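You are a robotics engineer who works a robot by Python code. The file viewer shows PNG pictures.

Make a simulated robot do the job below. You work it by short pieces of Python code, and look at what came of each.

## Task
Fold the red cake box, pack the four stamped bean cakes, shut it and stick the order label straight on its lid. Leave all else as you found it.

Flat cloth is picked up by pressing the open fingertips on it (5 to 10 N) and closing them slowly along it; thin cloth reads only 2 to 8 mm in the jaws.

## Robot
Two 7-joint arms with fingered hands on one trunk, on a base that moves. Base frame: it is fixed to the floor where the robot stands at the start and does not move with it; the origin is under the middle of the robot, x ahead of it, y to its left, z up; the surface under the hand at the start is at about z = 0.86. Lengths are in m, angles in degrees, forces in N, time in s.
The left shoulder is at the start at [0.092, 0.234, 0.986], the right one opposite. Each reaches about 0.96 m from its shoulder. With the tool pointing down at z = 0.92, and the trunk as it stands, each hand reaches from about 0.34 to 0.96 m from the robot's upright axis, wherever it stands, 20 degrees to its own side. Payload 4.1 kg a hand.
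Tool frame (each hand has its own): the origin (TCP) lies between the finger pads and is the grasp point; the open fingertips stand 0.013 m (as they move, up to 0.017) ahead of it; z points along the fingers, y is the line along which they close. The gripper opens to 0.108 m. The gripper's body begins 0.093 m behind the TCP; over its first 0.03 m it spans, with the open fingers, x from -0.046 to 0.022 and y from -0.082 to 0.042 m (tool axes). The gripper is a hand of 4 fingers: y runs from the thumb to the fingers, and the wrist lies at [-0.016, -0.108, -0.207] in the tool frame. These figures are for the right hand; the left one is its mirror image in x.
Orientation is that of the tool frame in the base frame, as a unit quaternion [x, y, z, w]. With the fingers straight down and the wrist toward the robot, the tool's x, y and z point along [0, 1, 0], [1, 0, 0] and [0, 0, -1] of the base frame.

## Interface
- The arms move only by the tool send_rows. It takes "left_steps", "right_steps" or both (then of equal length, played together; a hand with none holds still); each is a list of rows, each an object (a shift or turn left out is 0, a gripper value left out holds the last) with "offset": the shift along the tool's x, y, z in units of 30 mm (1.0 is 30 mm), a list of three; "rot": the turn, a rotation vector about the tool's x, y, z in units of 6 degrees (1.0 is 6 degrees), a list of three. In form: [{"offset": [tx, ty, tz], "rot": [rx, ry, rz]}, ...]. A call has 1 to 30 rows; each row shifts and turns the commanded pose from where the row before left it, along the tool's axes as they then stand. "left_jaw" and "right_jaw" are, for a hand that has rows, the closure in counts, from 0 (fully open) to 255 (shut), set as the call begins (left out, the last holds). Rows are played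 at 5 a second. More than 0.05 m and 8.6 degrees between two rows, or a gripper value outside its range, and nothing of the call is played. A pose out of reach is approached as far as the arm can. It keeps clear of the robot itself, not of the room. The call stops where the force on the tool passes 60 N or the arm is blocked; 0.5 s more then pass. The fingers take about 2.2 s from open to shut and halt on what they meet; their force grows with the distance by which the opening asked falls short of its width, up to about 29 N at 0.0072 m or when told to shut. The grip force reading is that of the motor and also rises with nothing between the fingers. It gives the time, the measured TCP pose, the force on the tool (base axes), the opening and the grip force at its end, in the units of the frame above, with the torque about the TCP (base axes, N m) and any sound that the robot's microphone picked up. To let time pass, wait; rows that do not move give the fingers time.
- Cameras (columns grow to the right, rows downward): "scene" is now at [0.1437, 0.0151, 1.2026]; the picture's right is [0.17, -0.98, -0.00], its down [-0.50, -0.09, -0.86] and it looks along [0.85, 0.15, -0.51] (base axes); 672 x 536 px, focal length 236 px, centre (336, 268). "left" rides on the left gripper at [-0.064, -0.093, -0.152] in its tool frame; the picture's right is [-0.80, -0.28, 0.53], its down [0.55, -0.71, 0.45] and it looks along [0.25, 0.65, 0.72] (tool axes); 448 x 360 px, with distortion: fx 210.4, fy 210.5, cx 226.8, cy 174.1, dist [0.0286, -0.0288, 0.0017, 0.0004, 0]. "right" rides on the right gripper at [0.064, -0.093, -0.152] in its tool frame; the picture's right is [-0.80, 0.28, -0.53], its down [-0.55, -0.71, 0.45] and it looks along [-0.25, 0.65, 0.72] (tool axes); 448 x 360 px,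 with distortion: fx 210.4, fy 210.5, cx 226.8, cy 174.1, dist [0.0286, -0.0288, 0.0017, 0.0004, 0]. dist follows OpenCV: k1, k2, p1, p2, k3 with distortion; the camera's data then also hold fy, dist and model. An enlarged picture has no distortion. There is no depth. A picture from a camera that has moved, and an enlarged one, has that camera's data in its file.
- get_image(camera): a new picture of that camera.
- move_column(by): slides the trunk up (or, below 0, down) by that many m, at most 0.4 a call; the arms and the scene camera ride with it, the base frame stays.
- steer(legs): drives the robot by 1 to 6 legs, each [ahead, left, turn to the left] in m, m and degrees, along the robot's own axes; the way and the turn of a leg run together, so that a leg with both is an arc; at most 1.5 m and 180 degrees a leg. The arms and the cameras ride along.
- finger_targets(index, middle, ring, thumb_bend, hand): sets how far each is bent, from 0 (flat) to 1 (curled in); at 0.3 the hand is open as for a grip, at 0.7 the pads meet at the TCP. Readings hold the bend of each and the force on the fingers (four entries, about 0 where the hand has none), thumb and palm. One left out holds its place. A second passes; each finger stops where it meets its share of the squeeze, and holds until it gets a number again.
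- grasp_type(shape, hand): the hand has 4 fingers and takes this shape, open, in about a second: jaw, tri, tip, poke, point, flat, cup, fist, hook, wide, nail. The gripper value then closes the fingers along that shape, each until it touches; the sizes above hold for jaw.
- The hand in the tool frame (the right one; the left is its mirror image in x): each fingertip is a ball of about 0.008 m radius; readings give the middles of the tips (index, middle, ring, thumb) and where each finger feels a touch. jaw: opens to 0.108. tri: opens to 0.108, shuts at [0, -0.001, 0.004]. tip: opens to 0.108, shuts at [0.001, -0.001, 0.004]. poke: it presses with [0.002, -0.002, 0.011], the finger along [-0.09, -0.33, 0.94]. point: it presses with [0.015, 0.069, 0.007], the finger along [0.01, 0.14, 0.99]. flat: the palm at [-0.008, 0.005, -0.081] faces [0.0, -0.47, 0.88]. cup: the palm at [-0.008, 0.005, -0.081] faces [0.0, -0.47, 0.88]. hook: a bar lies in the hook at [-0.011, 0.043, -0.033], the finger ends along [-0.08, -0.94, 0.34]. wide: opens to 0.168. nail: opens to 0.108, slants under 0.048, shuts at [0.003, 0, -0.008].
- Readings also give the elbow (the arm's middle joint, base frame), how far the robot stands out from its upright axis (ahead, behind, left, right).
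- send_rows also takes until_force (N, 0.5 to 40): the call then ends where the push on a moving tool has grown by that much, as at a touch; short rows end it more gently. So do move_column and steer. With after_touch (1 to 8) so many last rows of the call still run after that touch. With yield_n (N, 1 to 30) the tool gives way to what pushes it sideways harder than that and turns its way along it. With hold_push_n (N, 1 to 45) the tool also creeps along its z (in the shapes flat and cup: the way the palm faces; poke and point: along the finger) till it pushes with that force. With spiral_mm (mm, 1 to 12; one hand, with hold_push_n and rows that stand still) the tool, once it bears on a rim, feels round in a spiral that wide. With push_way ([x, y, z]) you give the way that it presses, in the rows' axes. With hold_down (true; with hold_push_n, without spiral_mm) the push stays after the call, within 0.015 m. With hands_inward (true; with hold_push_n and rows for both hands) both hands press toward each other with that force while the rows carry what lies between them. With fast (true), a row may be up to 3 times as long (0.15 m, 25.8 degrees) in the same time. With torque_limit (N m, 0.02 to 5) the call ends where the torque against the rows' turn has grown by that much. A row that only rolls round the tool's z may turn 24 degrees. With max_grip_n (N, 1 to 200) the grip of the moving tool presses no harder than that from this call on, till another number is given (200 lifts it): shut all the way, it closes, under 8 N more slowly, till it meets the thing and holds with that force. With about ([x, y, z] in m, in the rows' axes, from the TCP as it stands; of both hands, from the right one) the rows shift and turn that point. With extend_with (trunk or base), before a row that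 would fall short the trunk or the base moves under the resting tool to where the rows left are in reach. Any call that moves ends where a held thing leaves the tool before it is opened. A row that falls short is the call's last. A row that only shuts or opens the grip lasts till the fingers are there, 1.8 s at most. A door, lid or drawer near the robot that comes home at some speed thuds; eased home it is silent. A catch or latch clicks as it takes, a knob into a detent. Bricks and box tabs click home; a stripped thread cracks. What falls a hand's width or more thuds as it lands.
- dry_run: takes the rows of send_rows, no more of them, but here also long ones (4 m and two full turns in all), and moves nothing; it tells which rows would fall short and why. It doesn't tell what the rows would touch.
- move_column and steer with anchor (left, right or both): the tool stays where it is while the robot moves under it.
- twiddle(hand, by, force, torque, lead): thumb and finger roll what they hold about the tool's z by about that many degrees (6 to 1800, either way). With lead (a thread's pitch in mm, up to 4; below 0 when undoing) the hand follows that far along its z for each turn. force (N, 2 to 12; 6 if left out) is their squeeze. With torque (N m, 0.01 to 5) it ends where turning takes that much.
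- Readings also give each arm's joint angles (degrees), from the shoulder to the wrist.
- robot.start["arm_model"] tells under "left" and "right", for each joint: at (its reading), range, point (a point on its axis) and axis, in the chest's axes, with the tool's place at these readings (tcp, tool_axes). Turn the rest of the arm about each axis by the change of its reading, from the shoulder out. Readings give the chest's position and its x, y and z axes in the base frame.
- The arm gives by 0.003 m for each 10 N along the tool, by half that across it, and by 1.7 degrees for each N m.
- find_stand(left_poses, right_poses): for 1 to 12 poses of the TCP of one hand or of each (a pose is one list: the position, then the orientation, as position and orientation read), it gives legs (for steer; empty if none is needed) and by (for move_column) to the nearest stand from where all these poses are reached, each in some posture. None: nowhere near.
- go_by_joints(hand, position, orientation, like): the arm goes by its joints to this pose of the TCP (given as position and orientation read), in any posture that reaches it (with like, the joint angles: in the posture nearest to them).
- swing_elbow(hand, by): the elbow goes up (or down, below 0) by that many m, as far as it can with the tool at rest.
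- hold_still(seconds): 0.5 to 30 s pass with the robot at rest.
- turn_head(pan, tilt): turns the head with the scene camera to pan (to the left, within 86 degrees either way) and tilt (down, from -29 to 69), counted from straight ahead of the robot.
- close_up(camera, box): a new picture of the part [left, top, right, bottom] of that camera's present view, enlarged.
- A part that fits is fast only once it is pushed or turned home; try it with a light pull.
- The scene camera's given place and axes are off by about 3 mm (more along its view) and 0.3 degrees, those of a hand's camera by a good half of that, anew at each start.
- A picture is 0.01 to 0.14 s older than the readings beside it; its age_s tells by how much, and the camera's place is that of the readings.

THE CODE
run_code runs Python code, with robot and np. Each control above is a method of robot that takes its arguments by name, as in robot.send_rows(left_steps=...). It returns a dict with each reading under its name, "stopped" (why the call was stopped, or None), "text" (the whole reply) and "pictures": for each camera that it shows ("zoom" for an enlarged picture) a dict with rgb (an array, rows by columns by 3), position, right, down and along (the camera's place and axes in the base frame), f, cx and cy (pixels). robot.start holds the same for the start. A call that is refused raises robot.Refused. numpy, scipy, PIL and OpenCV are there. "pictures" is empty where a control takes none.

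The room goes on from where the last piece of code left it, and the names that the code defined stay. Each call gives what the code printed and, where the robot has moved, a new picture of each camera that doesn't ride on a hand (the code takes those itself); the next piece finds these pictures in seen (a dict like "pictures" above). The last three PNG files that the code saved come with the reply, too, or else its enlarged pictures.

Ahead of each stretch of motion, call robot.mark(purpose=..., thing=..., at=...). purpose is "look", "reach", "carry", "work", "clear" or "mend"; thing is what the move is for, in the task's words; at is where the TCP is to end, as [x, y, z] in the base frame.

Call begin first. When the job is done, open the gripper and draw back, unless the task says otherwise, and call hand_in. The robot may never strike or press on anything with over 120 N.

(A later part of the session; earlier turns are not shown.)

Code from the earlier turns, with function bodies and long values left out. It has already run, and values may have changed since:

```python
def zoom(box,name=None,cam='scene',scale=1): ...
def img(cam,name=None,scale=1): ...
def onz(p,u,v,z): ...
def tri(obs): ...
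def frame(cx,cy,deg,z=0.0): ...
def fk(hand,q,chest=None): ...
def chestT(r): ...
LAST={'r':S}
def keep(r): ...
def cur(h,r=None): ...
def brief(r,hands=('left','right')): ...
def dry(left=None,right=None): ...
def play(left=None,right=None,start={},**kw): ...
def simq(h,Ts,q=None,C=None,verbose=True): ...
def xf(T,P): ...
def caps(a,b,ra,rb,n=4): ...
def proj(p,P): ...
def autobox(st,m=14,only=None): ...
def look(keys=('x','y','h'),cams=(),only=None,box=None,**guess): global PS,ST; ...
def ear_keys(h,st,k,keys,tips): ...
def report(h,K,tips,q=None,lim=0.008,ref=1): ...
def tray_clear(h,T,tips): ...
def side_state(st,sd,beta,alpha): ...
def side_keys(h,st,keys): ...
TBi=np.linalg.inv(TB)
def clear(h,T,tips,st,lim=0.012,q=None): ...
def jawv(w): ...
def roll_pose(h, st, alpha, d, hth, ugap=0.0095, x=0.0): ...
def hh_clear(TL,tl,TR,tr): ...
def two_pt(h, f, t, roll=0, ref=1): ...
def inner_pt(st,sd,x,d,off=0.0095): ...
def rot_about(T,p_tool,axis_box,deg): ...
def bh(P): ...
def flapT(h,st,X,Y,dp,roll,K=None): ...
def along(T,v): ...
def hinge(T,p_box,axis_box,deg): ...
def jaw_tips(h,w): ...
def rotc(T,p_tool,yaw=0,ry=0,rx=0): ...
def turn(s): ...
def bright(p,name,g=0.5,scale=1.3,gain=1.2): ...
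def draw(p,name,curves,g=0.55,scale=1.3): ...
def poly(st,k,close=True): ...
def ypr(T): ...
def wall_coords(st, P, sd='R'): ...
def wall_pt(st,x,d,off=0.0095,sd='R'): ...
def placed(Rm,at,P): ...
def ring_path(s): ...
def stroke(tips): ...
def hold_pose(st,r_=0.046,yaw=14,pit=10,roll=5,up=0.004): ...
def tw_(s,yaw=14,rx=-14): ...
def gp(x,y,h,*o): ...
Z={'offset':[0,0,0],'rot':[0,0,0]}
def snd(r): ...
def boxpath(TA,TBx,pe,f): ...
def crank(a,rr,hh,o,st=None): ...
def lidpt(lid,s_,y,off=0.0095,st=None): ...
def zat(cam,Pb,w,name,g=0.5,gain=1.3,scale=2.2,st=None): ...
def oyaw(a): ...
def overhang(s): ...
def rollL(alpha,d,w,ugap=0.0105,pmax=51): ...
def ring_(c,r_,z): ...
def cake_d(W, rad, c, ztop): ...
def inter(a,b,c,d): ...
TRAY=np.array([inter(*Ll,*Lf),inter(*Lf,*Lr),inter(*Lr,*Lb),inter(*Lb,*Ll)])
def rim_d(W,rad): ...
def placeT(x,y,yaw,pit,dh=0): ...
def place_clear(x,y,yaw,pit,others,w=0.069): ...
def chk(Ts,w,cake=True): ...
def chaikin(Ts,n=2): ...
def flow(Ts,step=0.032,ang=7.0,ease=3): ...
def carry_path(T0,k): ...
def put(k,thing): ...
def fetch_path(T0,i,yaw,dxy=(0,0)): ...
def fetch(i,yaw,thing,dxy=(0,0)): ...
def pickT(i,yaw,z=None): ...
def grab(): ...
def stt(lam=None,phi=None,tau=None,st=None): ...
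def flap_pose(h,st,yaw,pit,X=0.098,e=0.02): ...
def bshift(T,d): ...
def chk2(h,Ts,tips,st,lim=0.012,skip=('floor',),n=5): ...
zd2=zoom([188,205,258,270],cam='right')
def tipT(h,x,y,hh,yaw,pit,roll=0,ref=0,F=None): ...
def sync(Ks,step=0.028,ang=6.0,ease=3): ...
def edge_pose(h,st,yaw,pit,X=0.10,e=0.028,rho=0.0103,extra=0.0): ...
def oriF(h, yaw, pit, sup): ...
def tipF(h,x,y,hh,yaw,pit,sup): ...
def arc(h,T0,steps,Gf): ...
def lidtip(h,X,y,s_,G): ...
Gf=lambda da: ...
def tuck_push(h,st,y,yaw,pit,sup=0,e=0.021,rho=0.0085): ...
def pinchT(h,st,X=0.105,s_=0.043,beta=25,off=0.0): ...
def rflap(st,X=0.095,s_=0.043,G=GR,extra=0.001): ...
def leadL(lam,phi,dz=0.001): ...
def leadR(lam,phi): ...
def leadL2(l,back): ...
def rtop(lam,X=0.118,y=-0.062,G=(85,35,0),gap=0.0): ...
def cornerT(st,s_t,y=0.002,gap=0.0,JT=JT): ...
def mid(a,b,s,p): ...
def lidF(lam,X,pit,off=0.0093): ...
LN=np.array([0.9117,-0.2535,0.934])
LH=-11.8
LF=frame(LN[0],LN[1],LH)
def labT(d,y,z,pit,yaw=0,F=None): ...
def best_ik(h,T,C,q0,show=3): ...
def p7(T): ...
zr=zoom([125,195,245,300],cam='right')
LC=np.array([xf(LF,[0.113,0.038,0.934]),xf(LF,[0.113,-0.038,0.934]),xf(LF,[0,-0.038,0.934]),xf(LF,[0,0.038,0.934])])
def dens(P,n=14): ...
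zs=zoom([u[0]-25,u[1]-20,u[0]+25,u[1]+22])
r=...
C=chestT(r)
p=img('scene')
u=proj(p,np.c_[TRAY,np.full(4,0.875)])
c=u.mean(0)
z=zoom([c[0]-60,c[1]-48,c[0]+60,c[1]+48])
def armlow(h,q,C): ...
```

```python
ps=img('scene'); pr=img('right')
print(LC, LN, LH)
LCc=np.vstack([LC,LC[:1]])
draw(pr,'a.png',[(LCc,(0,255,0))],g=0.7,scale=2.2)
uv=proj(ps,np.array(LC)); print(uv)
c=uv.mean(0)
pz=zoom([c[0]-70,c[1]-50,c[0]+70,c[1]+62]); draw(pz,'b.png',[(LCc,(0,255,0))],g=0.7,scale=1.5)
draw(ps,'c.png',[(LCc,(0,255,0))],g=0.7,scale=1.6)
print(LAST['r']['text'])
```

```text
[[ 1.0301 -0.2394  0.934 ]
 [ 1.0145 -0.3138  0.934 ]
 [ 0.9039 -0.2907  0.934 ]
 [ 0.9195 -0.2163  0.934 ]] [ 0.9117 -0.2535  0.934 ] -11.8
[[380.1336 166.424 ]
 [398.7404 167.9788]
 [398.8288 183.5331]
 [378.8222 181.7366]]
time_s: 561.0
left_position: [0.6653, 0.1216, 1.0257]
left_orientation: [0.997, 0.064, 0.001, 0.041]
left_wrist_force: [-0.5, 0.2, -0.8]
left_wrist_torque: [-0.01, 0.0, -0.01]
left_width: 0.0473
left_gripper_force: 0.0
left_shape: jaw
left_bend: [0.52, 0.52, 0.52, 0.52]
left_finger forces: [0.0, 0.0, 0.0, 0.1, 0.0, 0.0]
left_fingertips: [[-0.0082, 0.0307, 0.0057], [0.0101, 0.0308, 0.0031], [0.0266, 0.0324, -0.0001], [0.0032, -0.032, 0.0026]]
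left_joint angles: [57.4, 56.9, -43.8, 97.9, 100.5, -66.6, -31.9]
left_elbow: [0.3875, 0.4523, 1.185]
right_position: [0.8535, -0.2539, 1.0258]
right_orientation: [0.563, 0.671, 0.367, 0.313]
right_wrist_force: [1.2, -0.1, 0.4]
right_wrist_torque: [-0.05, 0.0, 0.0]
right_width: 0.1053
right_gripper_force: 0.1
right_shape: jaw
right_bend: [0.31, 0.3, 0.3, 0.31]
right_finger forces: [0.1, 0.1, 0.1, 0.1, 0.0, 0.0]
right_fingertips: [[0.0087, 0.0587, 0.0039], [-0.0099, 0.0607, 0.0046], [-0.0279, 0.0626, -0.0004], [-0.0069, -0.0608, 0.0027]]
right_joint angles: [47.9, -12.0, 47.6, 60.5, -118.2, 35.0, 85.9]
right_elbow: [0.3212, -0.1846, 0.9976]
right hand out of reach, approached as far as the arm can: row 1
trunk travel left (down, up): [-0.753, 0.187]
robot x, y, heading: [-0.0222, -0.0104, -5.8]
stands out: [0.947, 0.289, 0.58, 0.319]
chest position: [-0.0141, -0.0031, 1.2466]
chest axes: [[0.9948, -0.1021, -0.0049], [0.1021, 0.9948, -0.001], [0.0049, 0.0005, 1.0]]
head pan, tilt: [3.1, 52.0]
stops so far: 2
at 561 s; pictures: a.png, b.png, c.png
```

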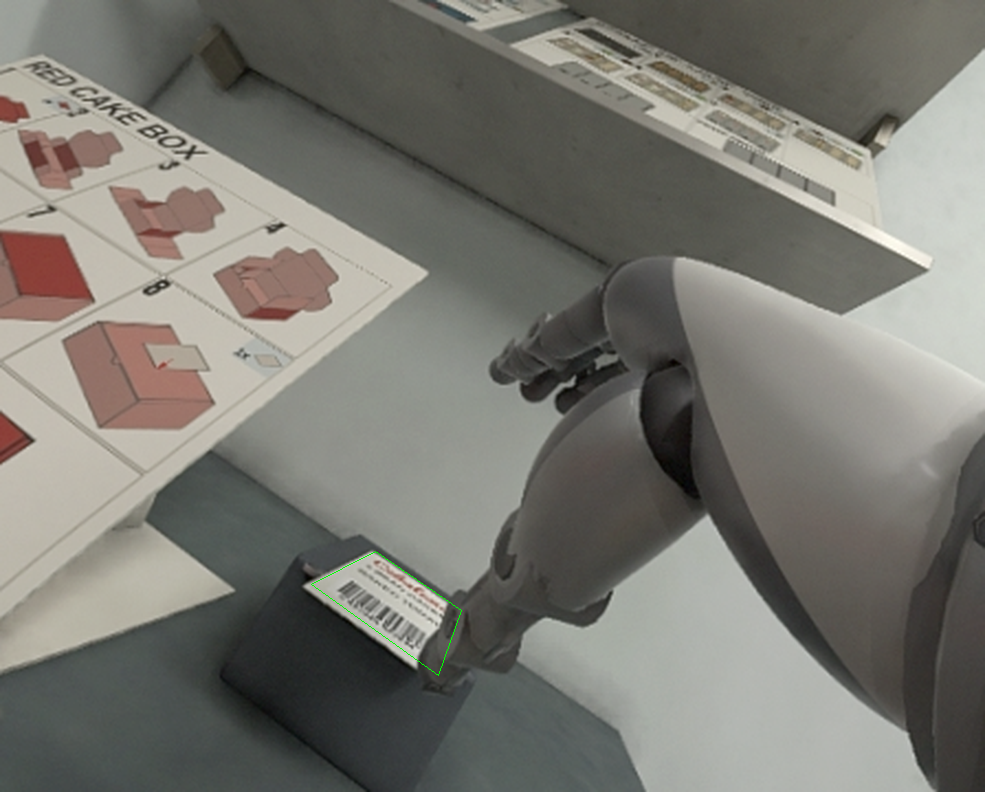

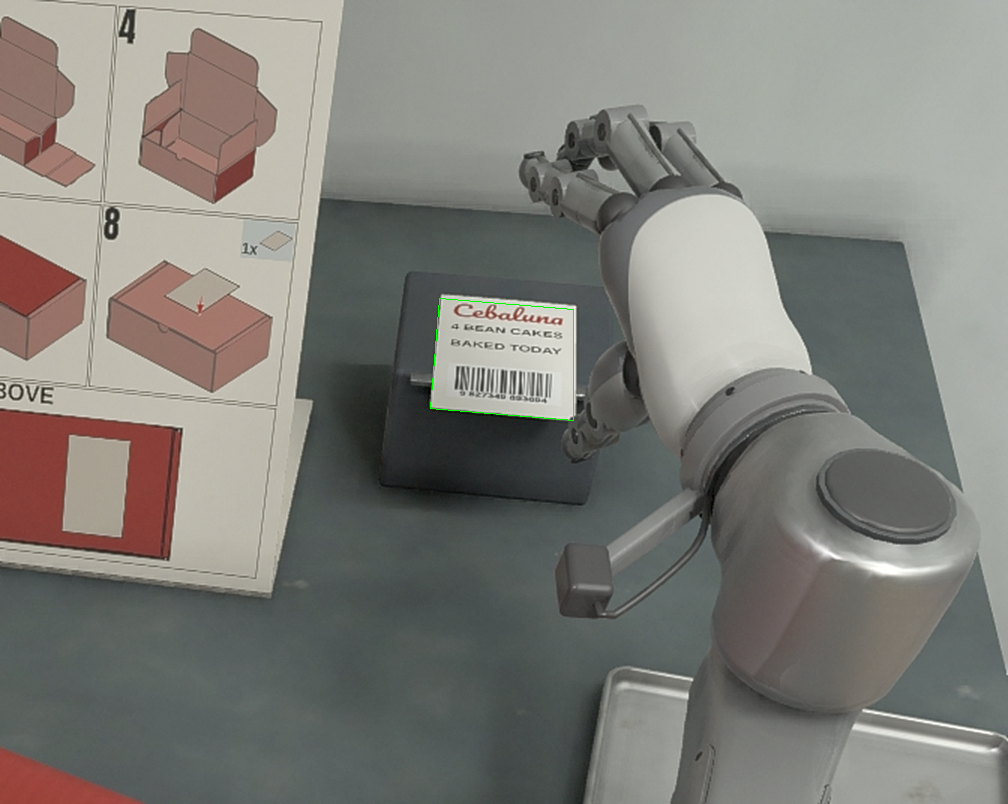

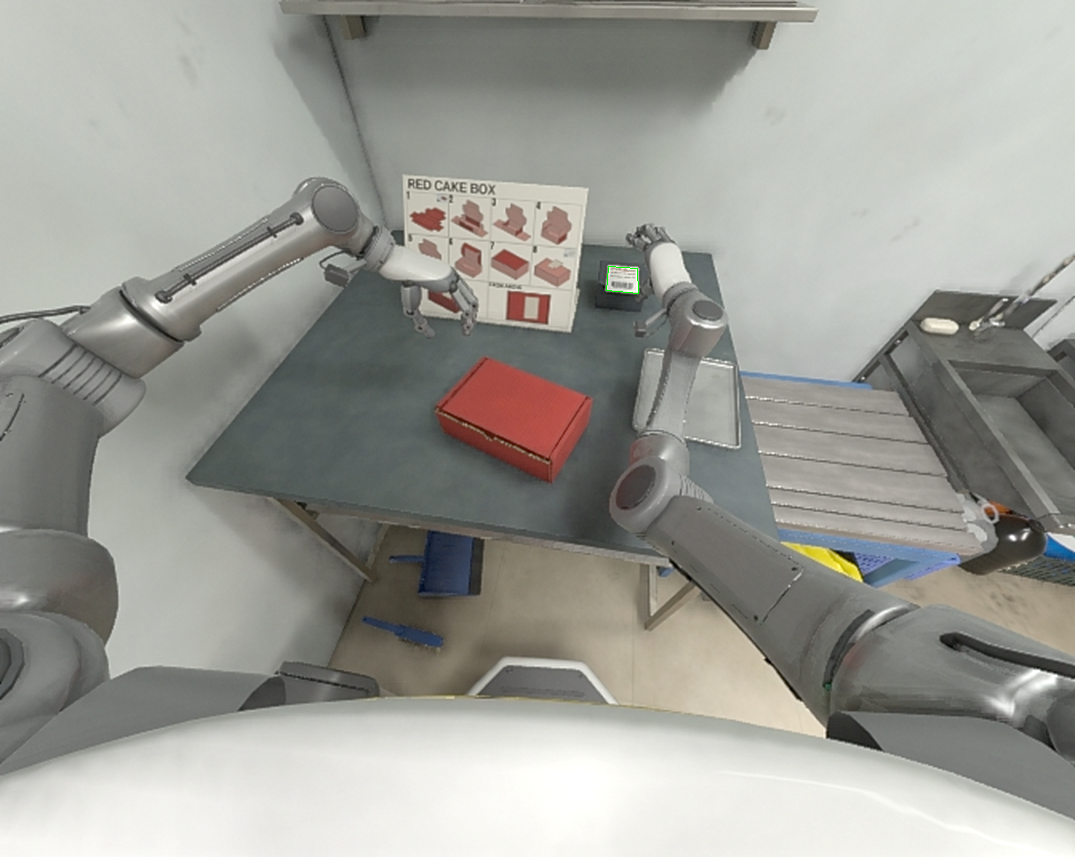

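```python
pzr=zoom([120,230,230,318],cam='right'); draw(pzr,'a.png',[(LCc,(0,255,0))],g=0.7,scale=2)
pz2=zoom([c[0]-24,c[1]-18,c[0]+24,c[1]+20]); draw(pz2,'b.png',[(LCc,(0,255,0))],g=0.8,scale=1.5)
print(pzr['rgb'].shape,pz2['rgb'].shape)
```

```text
(358, 448, 3) (536, 672, 3)
at 561 s; pictures: a.png, b.png
```

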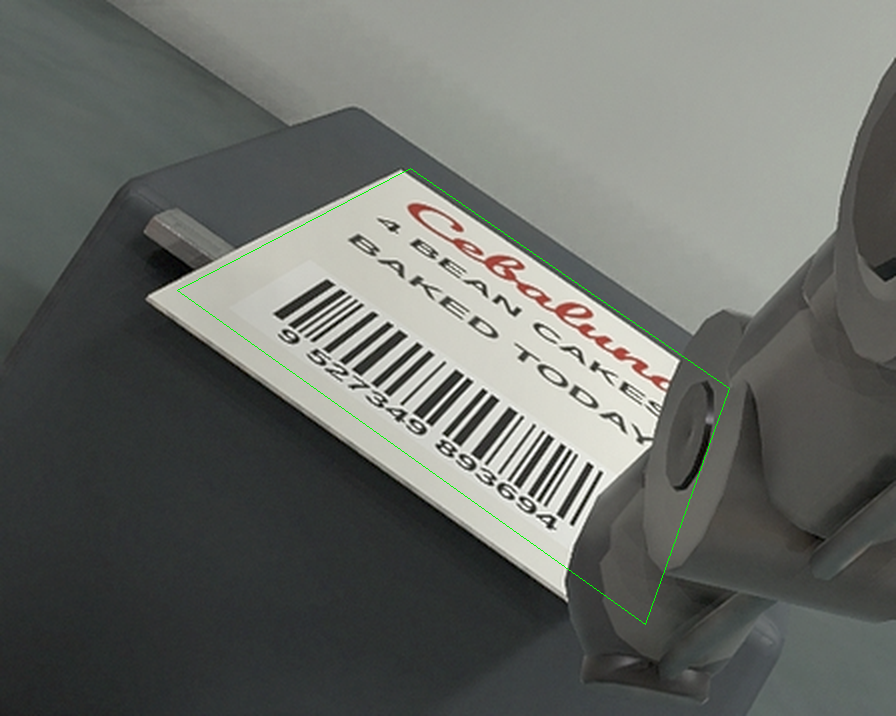

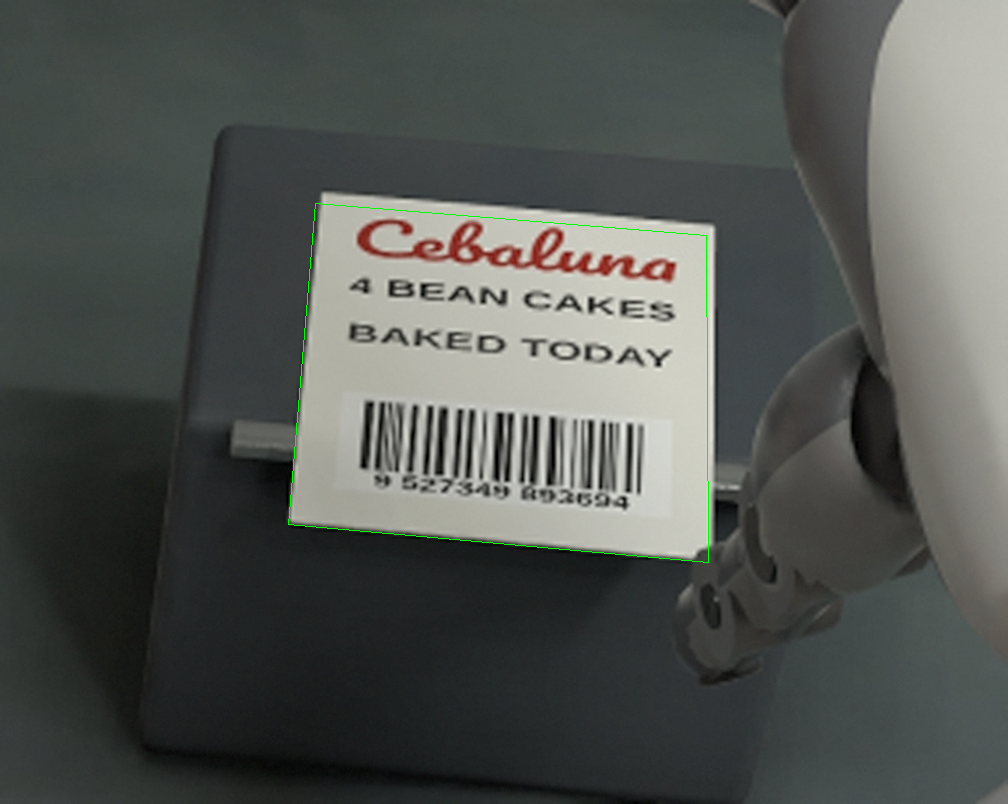

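```python
nl=tri([(pzr,146/2,297/2),(pz2,292/1.5,521/1.5)]); fl=tri([(pzr,402/2,170/2),(pz2,322/1.5,193/1.5)]); bar=tri([(pzr,153/2,217/2),(pz2,232/1.5,437/1.5)])
print(nl,fl,bar)
for z in (0.930,0.932,0.934,0.936):
    a=onz(pzr,146/2,297/2,z); b=onz(pzr,567/2,597/2,z); f=onz(pzr,402/2,170/2,z)
    print(z,a.round(4),b.round(4),f.round(4),np.degrees(np.arctan2(*(a-b)[[1,0]]))-90,np.degrees(np.arctan2(*(f-a)[[1,0]])),np.linalg.norm(f-a))
    a=onz(pz2,292/1.5,521/1.5,z); b=onz(pz2,708/1.5,557/1.5,z); f=onz(pz2,322/1.5,193/1.5,z)
    print('  s',a.round(4),b.round(4),f.round(4),np.degrees(np.arctan2(*(a-b)[[1,0]]))-90,np.degrees(np.arctan2(*(f-a)[[1,0]])),np.linalg.norm(f-a),np.linalg.norm(a-b))
```

```text
(array([ 0.9169, -0.2149,  0.9343]), [np.float64(0.0024447519789977373), np.float64(0.0024447519789980144)]) (array([ 1.0336, -0.2398,  0.9331]), [np.float64(0.001797496542719227), np.float64(0.0017974965427190923)]) (array([ 0.9468, -0.2084,  0.9329]), [np.float64(0.0026273214991560712), np.float64(0.002627321499156114)])
0.93 [ 0.9228 -0.2131  0.93  ] [ 0.9089 -0.2812  0.93  ] [ 1.0414 -0.2387  0.93  ] -11.487407697905141 -12.173398912765872 0.12131367467309476
  s [ 0.9271 -0.2188  0.93  ] [ 0.9119 -0.2932  0.93  ] [ 1.0411 -0.2431  0.93  ] -11.474077341624138 -12.009013377669651 0.1166316229509842 0.07591992490474275
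0.932 [ 0.9176 -0.2133  0.932 ] [ 0.904  -0.2799  0.932 ] [ 1.0337 -0.2383  0.932 ] -11.487407697904985 -12.17339891276587 0.11884292773474261
  s [ 0.9239 -0.218   0.932 ] [ 0.9089 -0.2921  0.932 ] [ 1.0375 -0.2422  0.932 ] -11.474077341624039 -12.009013377669648 0.11618217546369719 0.07562736257370331
0.934 [ 0.9123 -0.2134  0.934 ] [ 0.8991 -0.2787  0.934 ] [ 1.0261 -0.238   0.934 ] -11.487407697905027 -12.173398912765878 0.11637218079639026
  s [ 0.9208 -0.2172  0.934 ] [ 0.9058 -0.2911  0.934 ] [ 1.034  -0.2413  0.934 ] -11.47407734162411 -12.009013377669655 0.11573272797641006 0.07533480024266385
0.936 [ 0.9071 -0.2136  0.936 ] [ 0.8941 -0.2775  0.936 ] [ 1.0184 -0.2376  0.936 ] -11.48740769790507 -12.173398912765874 0.11390143385803801
  s [ 0.9176 -0.2164  0.936 ] [ 0.9027 -0.29    0.936 ] [ 1.0304 -0.2404  0.936 ] -11.474077341624096 -12.009013377669614 0.11528328048912324 0.07504223791162434
at 561 s; pictures: none, as the robot has not moved
```

```python
LN=np.array([0.9095,-0.251,0.933]); LF=frame(LN[0],LN[1],-11.8)
LC=xf(LF,np.array([[0.115,0.0375,0.9335],[0.115,-0.0375,0.9335],[0,-0.0375,0.9325],[0,0.0375,0.9325]])); LCc=np.vstack([LC,LC[:1]])
Y,P=21,56
PRE=labT(-0.022,-0.010,0.9345,P,Y); GR=labT(0.013,0,0.932,P,Y)
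path=flow([cur('right'),labT(-0.048,-0.016,0.965,P,Y),PRE],step=0.018,ease=2)
dry(right=path+flow([PRE,GR],step=0.01,ease=1))
for T in (path[len(path)//2],PRE,GR):
    print(xf(np.linalg.inv(LF)@T,jaw_tips('right',0.03)).round(4).tolist())
print(xf(np.linalg.inv(LF)@GR,jaw_tips('right',0.0)).round(4).tolist())
for i,T in enumerate(path):
    w=max(0.03,0.105-(i+1)*0.2*0.049)
    print(i,w,xf(np.linalg.inv(LF)@T,jaw_tips('right',w))[[0,3]].round(3).tolist())
```

```text
every row is in reach
right fingertips at the last pose, as now bent (base frame): [[0.954, -0.24, 0.98], [0.959, -0.259, 0.981], [0.958, -0.276, 0.985], [0.889, -0.267, 0.882]]
[[-0.0348, -0.0013, 0.9854], [-0.0278, -0.019, 0.9856], [-0.0245, -0.037, 0.9878], [-0.0561, -0.0205, 0.9477]]
[[-0.0118, 0.0035, 0.9522], [-0.0049, -0.0141, 0.9525], [-0.0015, -0.0321, 0.9547], [-0.0333, -0.0156, 0.9147]]
[[0.0232, 0.0135, 0.9497], [0.0301, -0.0041, 0.95], [0.0335, -0.0221, 0.9522], [0.0017, -0.0056, 0.9122]]
[[0.0147, 0.0103, 0.9381], [0.0215, -0.0074, 0.9381], [0.0249, -0.0254, 0.9403], [0.0079, -0.0009, 0.9245]]
0 0.09519999999999999 [[-0.026, 0.006, 1.061], [-0.077, -0.031, 0.97]]
1 0.08539999999999999 [[-0.027, 0.005, 1.041], [-0.074, -0.03, 0.958]]
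2 0.07559999999999999 [[-0.027, 0.003, 1.02], [-0.07, -0.028, 0.945]]
3 0.0658 [[-0.026, 0.002, 1.0], [-0.064, -0.026, 0.933]]
4 0.055999999999999994 [[-0.021, 0.003, 0.981], [-0.055, -0.023, 0.923]]
5 0.046199999999999984 [[-0.013, 0.004, 0.965], [-0.042, -0.02, 0.914]]
6 0.03639999999999999 [[-0.01, 0.004, 0.955], [-0.035, -0.017, 0.912]]
at 561 s; pictures: scene
```

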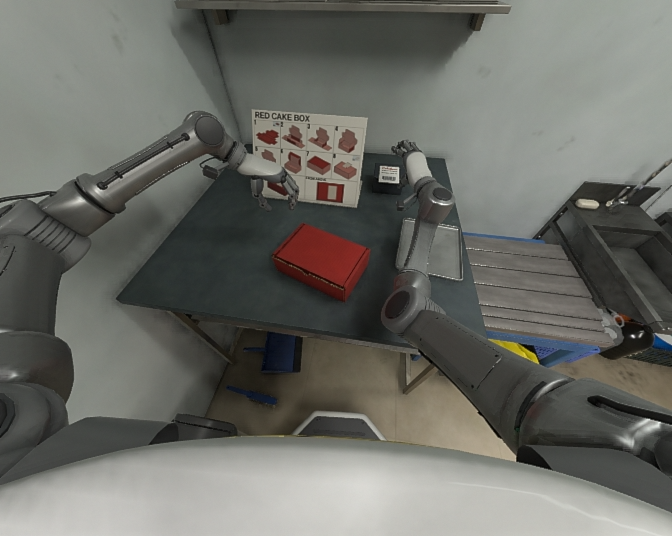

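```python
robot.mark(purpose='reach',thing='order label',at=GR[:3,3].round(4).tolist())
r=play(right=path,right_jaw=jawv(0.03),max_grip_n=15)
brief(r,('right',)); print(snd(r))
T=np.linalg.inv(LF)@cur('right'); print(T[:3,3], xf(T,np.array(r['right_fingertips'])).round(4))
pr=img('right'); draw(pr,'a.png',[(LCc,(0,255,0))],g=0.7,scale=2.2)
uv=proj(pr,LC); print(uv)
ps=img('scene'); c=proj(ps,LC).mean(0); pz=zoom([c[0]-45,c[1]-30,c[0]+45,c[1]+42]); draw(pz,'b.png',[(LCc,(0,255,0))],g=0.7,scale=1.5)
```

```text
t 563.5 stopped: None
right tcp(box) [ 0.4097 -0.0585  0.937 ] F(box) [-0.5  0.2  0.4] w 0.0292 ff [0.0, 0.0, 0.1, 0.1, 0.0, 0.0] q [ 49.  -4.  35.  37. -79.  25.  54.] elb [-0.07 -0.32  1.01]
   tips(box) [[0.4164, -0.0424, 0.9532], [0.4286, -0.0545, 0.9535], [0.437, -0.0706, 0.9562], [0.402, -0.0661, 0.9159]]
   > right joints allow a turn about the tool's z of: [20.0, -60.0]
   > stops so far: 2
[]
[-0.0238 -0.0122  0.937 ] [[-0.012   0.0006  0.9532]
 [-0.0047 -0.015   0.9535]
 [-0.0023 -0.0329  0.9562]
 [-0.0336 -0.0167  0.9159]]
[[199.6577 200.6042]
 [240.6234 227.2249]
 [244.8748 236.0759]
 [182.1975 195.1154]]
at 564 s; pictures: scene, a.png, b.png
```

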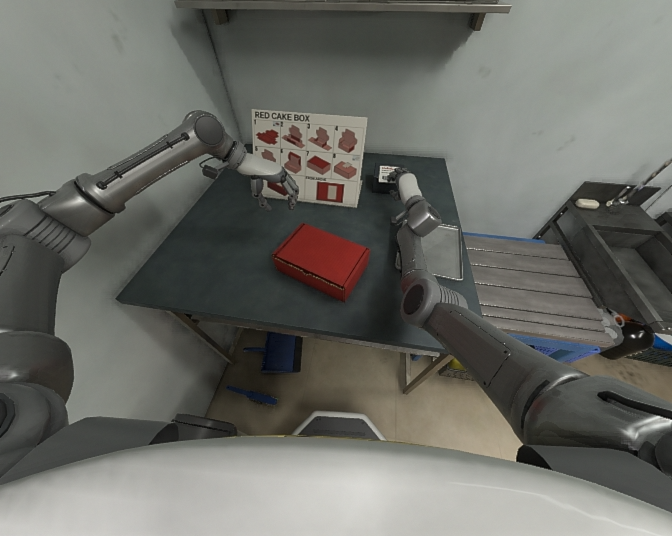

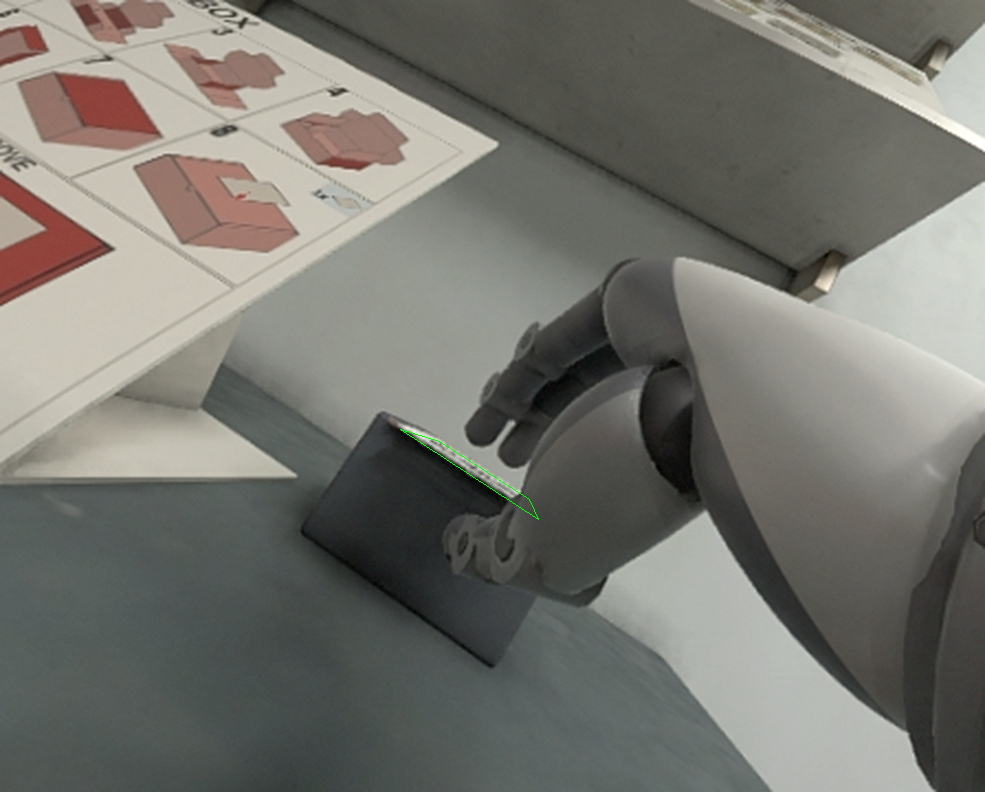

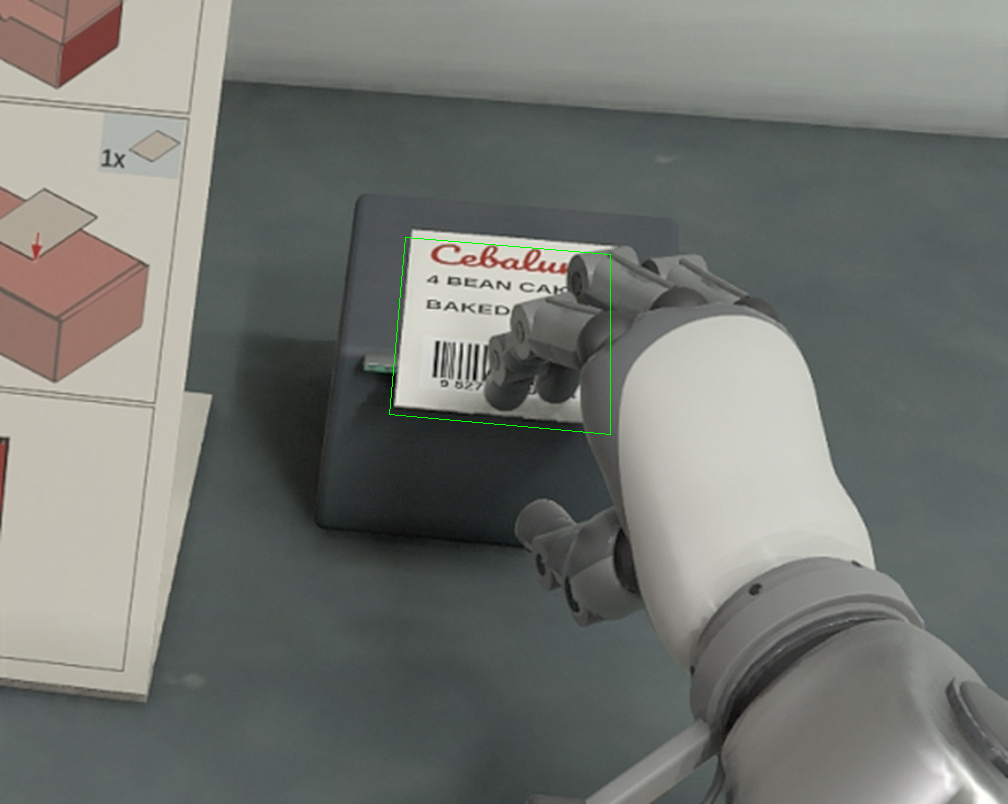

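```python
pzr=zoom([160,170,260,260],cam='right'); draw(pzr,'a.png',[(LCc,(0,255,0))],g=0.6,scale=2.2)
```

```text
at 564 s; pictures: a.png
```

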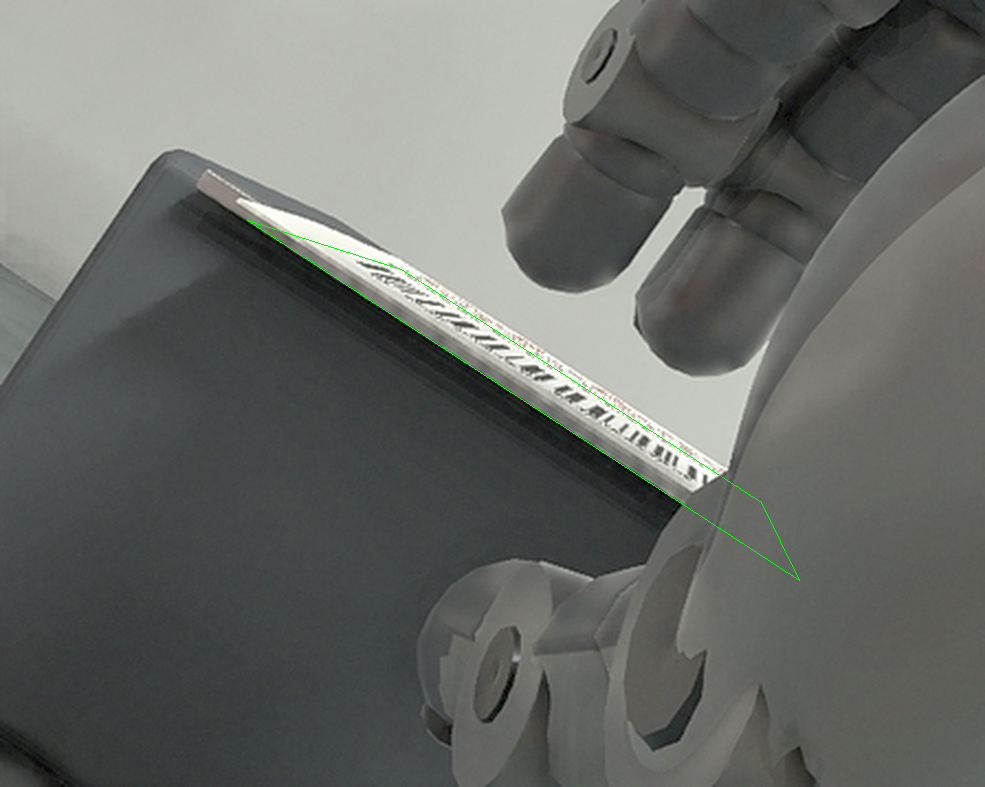

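```python
GR=labT(0.0135,0,0.9385,P,Y)
path=flow([cur('right'),GR],step=0.008,ease=2)
dry(right=path)
robot.mark(purpose='reach',thing='order label',at=GR[:3,3].round(4).tolist())
r=play(right=path,until_force=4)
brief(r,('right',)); print(snd(r))
T=np.linalg.inv(LF)@cur('right'); print(T[:3,3], xf(T,np.array(r['right_fingertips'])).round(4)); print(r['chest position'])
pzr=zoom([150,150,270,260],cam='right'); draw(pzr,'a.png',[(LCc,(0,255,0))],g=0.6,scale=2.2)
ps=img('scene'); c=proj(ps,LC).mean(0); pz=zoom([c[0]-45,c[1]-30,c[0]+45,c[1]+42]); draw(pz,'b.png',[(LCc,(0,255,0))],g=0.7,scale=1.5)
```

```text
every row is in reach
right fingertips at the last pose, as now bent (base frame): [[0.934, -0.243, 0.955], [0.938, -0.261, 0.955], [0.937, -0.278, 0.958], [0.91, -0.256, 0.918]]
t 565.7 stopped: None
right tcp(box) [ 0.4385 -0.0354  0.9387] F(box) [-0.2  0.1  0.4] w 0.0292 ff [0.0, 0.1, 0.1, 0.0, 0.1, 0.0] q [ 60.   0.  43.  15. -61.  27.  30.] elb [-0.03 -0.31  1.07]
   tips(box) [[0.4452, -0.0194, 0.955], [0.4574, -0.0316, 0.9551], [0.4659, -0.0476, 0.9577], [0.4307, -0.0429, 0.9176]]
   > right joints allow a turn about the tool's z of: [100.0, 0.0]
   > stops so far: 2
[]
[ 0.0111 -0.0004  0.9387] [[ 0.023   0.0123  0.955 ]
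 [ 0.0303 -0.0033  0.9551]
 [ 0.0327 -0.0212  0.9577]
 [ 0.0012 -0.0048  0.9176]]
[-0.0131, -0.0037, 1.245]
at 566 s; pictures: scene, a.png, b.png
```

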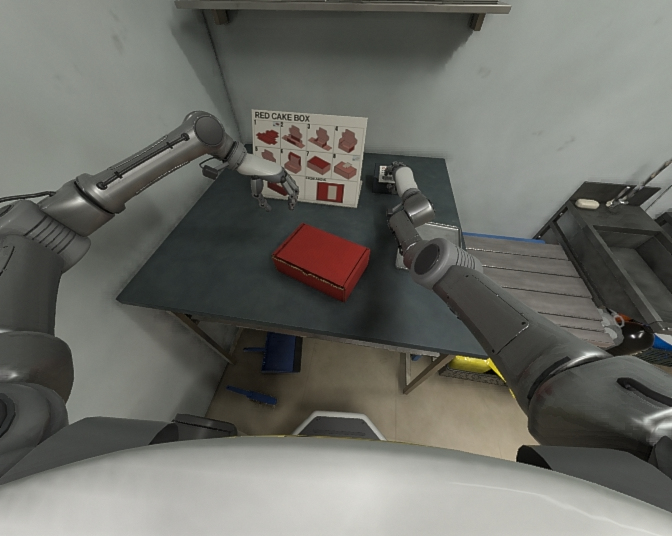

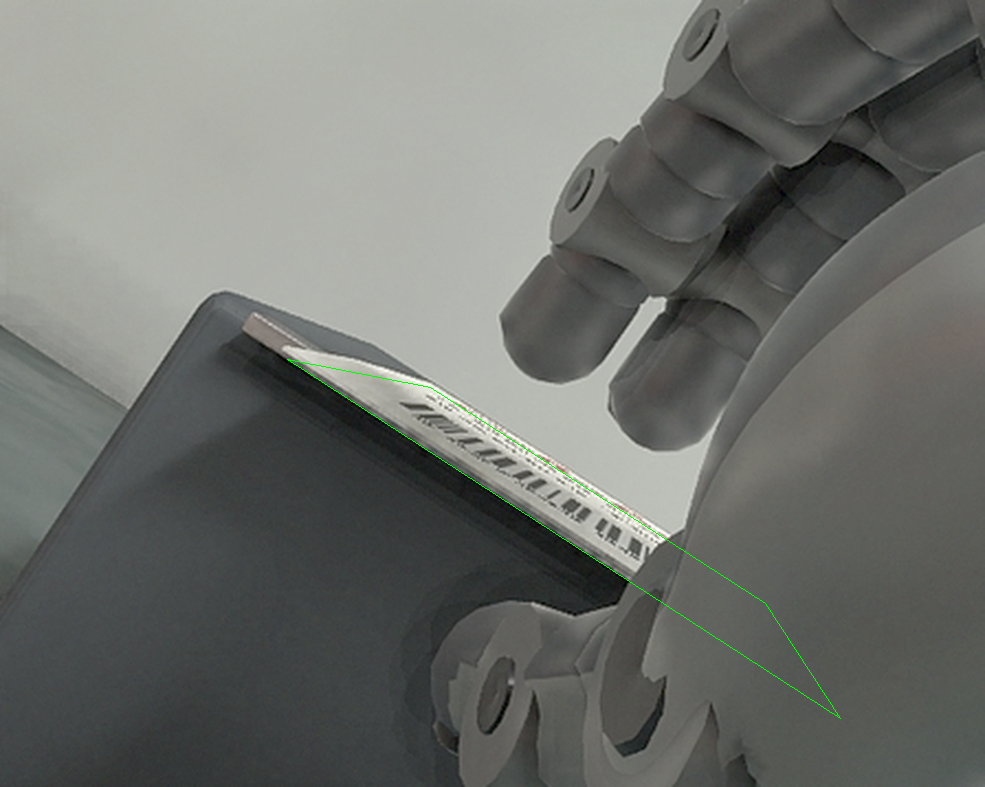

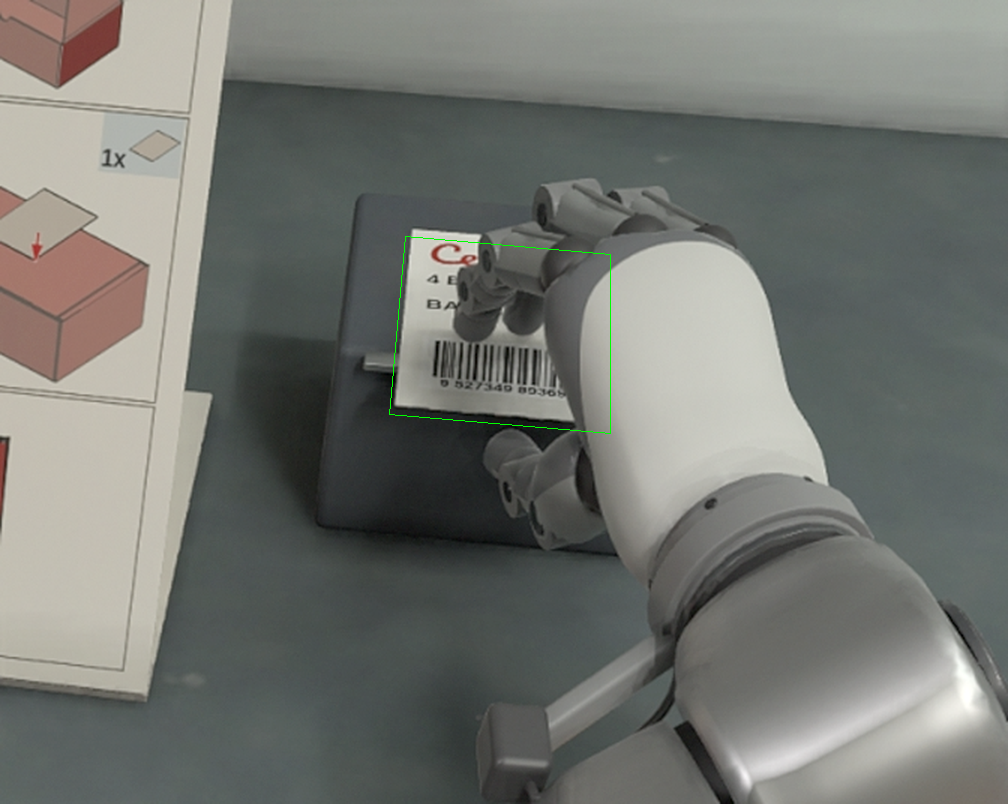

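```python
a0=np.array([0.9176,-0.2133,0.932]); d0=np.array([0.9071,-0.2136,0.936])-a0; d0/=np.linalg.norm(d0)
o=np.array(pzr['position']); u,v=283/2.2,349/2.2
d1=np.array(pzr['along'])+np.array(pzr['right'])*(u-pzr['cx'])/pzr['f']+np.array(pzr['down'])*(v-pzr['cy'])/pzr['f']; d1/=np.linalg.norm(d1)
s=np.linalg.lstsq(np.c_[d0,-d1],o-a0,rcond=None)[0]
p0,p1=a0+s[0]*d0,o+s[1]*d1; print(p0,p1,xf(np.linalg.inv(LF),np.array([p0,p1])).round(4))
print(xf(np.linalg.inv(LF)@cur('right'),jaw_tips('right',0.0)).round(4))
```

```text
[ 0.9136 -0.2134  0.9335] [ 0.9136 -0.2132  0.9335] [[-0.0037  0.0376  0.9335]
 [-0.0037  0.0378  0.9335]]
[[ 0.0152  0.0108  0.9431]
 [ 0.022  -0.007   0.9431]
 [ 0.0254 -0.025   0.9452]
 [ 0.0084 -0.0004  0.9296]]
at 566 s; pictures: none, as the robot has not moved
```

```python
robot.mark(purpose='reach',thing='order label',at=cur('right')[:3,3].round(4).tolist())
print(Z)
r=keep(robot.send_rows(right_steps=[Z[0] if isinstance(Z,list) else Z]*2,right_jaw=255,max_grip_n=16))
brief(r,('right',)); print(snd(r), r['right_gripper_force'])
T=np.linalg.inv(LF)@cur('right'); print(T[:3,3], xf(T,np.array(r['right_fingertips'])).round(4)); print(r['chest position'])
pzr=zoom([150,150,270,260],cam='right'); draw(pzr,'a.png',[(LCc,(0,255,0))],g=0.6,scale=2.2)
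ps=img('scene'); c=proj(ps,LC).mean(0); pz=zoom([c[0]-45,c[1]-30,c[0]+45,c[1]+42]); draw(pz,'b.png',[(LCc,(0,255,0))],g=0.7,scale=1.5)
```

```text
{'offset': [0, 0, 0], 'rot': [0, 0, 0]}
t 567.8 stopped: None
right tcp(box) [ 0.4393 -0.0336  0.9406] F(box) [ 2.9 -0.5  5.4] w 0.0021 ff [9.6, 4.2, 2.9, 0.0, 10.3, 0.0] q [ 61.   0.  43.  14. -61.  27.  29.] elb [-0.03 -0.31  1.07]
   tips(box) [[0.4386, -0.0223, 0.9447], [0.4513, -0.0359, 0.9445], [0.4579, -0.0528, 0.9434], [0.4367, -0.0341, 0.9339]]
   > left_mean force: [-0.09, -0.09, 0.02]
   > right_mean force: [0.35, -0.49, 2.01]
   > right_touch: [[0.0088, 0.0022, 0.0062], [-0.0071, 0.0036, 0.0092], [-0.0269, -0.0028, 0.0029], [0.001, -0.0029, -0.0027]]
   > right joints allow a turn about the tool's z of: [100.0, 0.0]
   > stops so far: 2
[] 16.3
[0.0126 0.001  0.9406] [[ 0.0158  0.0119  0.9447]
 [ 0.023  -0.0053  0.9445]
 [ 0.0234 -0.0234  0.9434]
 [ 0.0099  0.0015  0.9339]]
[-0.015, -0.0046, 1.2463]
at 568 s; pictures: scene, a.png, b.png
```

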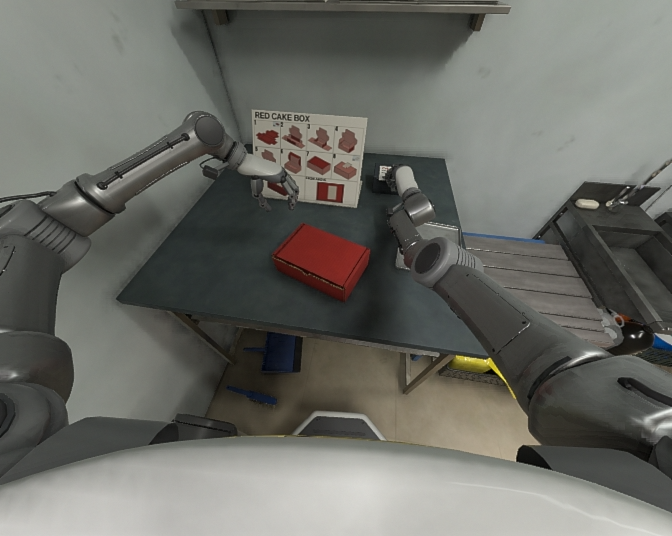

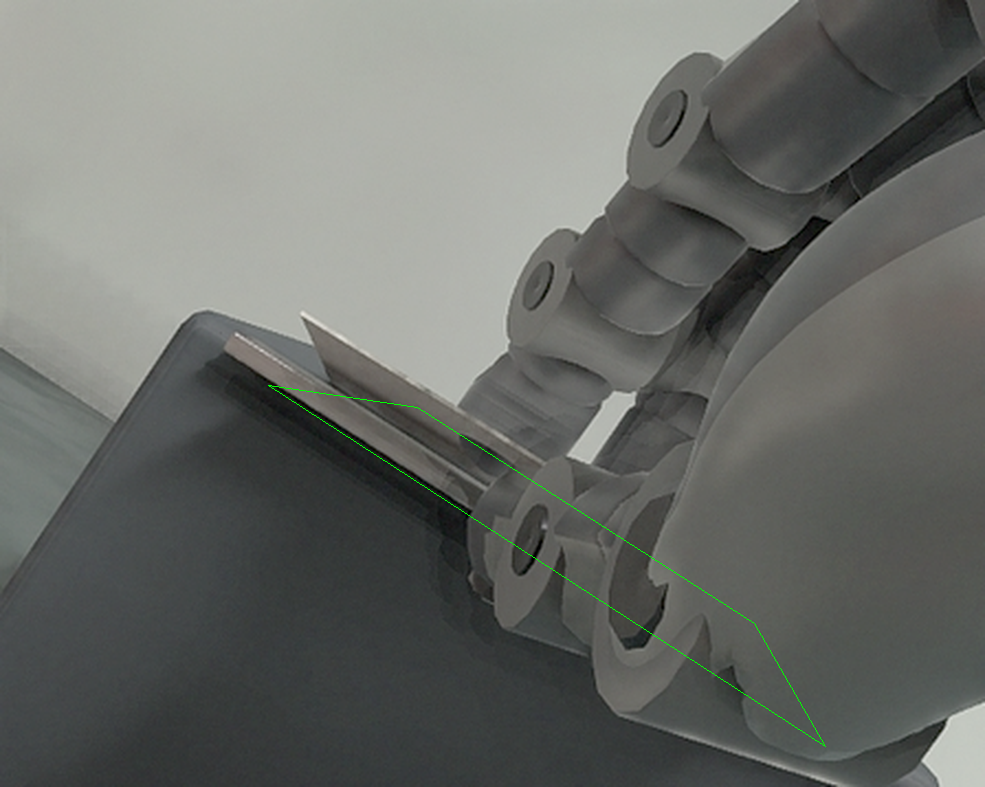

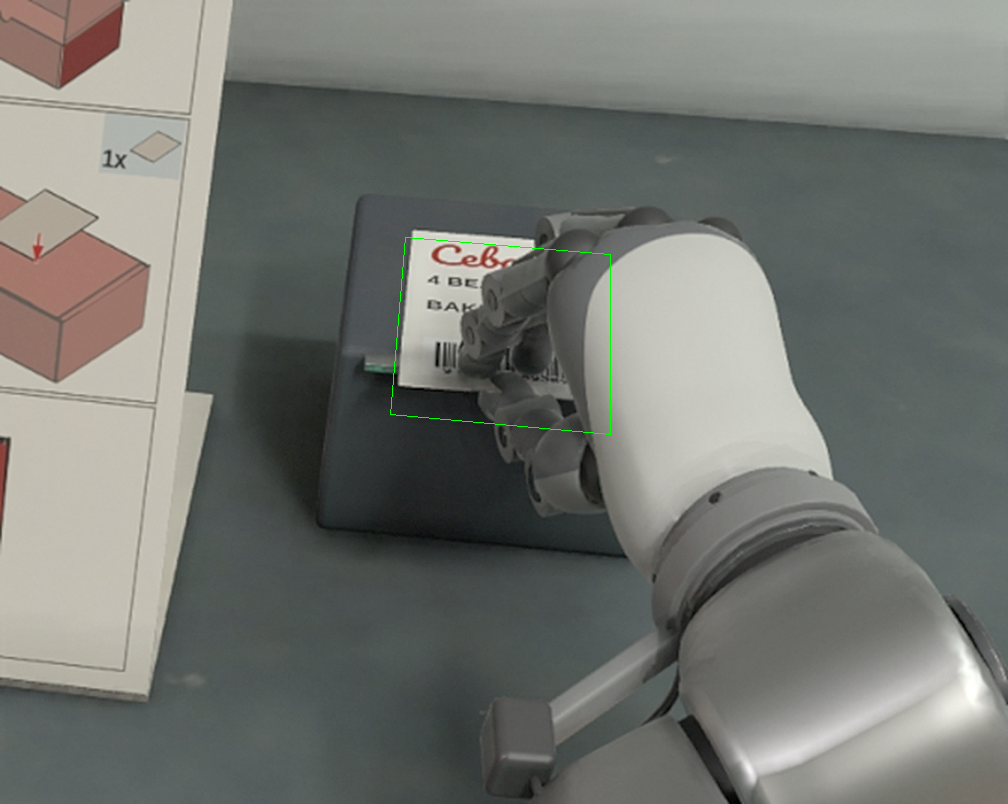

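```python
T0=cur('right')
def lsh(T,d=0,y=0,z=0,F=None):
    F=LF if F is None else F
    T=T.copy(); T[:3,3]+=F[:3,:3]@np.array([d,y,z]); return T
path=[lsh(T0,0.0012*i,0,0.005*i) for i in range(1,7)]
robot.mark(purpose='carry',thing='order label',at=path[-1][:3,3].round(4).tolist())
r=play(right=path,until_force=12)
brief(r,('right',)); print(snd(r), r['right_gripper_force'])
T=np.linalg.inv(LF)@cur('right'); print(T[:3,3], xf(T,np.array(r['right_fingertips'])).round(4)); print(r['chest position'])
pzr=zoom([140,140,280,280],cam='right'); draw(pzr,'a.png',[(LCc,(0,255,0))],g=0.6,scale=2.2)
ps=img('scene'); c=proj(ps,LC).mean(0); pz=zoom([c[0]-45,c[1]-30,c[0]+45,c[1]+42]); draw(pz,'b.png',[(LCc,(0,255,0))],g=0.7,scale=1.5)
```

```text
t 570.3 stopped: None
right tcp(box) [ 0.4444 -0.0324  0.9692] F(box) [ 0.3 -0.4  0. ] w 0.0009 ff [7.1, 3.7, 0.0, 0.1, 11.5, 0.0] q [ 60.  -0.  38.  21. -66.  23.  40.] elb [-0.03 -0.31  1.07]
   tips(box) [[0.4417, -0.0234, 0.9719], [0.455, -0.0364, 0.9707], [0.4616, -0.0554, 0.9682], [0.4424, -0.0313, 0.9637]]
   > right_touch: [[0.0091, -0.0002, 0.0031], [-0.0106, 0.0002, 0.0027], -, [0.0008, -0.0002, 0.0018]]
   > right joints allow a turn about the tool's z of: [100.0, -10.0]
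   > stops so far: 2
[] 15.7
[0.0177 0.0004 0.9692] [[ 0.0183  0.0098  0.9719]
 [ 0.0263 -0.007   0.9707]
 [ 0.026  -0.0271  0.9682]
 [ 0.0162  0.0021  0.9637]]
[-0.0132, -0.0043, 1.2456]
at 570 s; pictures: scene, a.png, b.png
```

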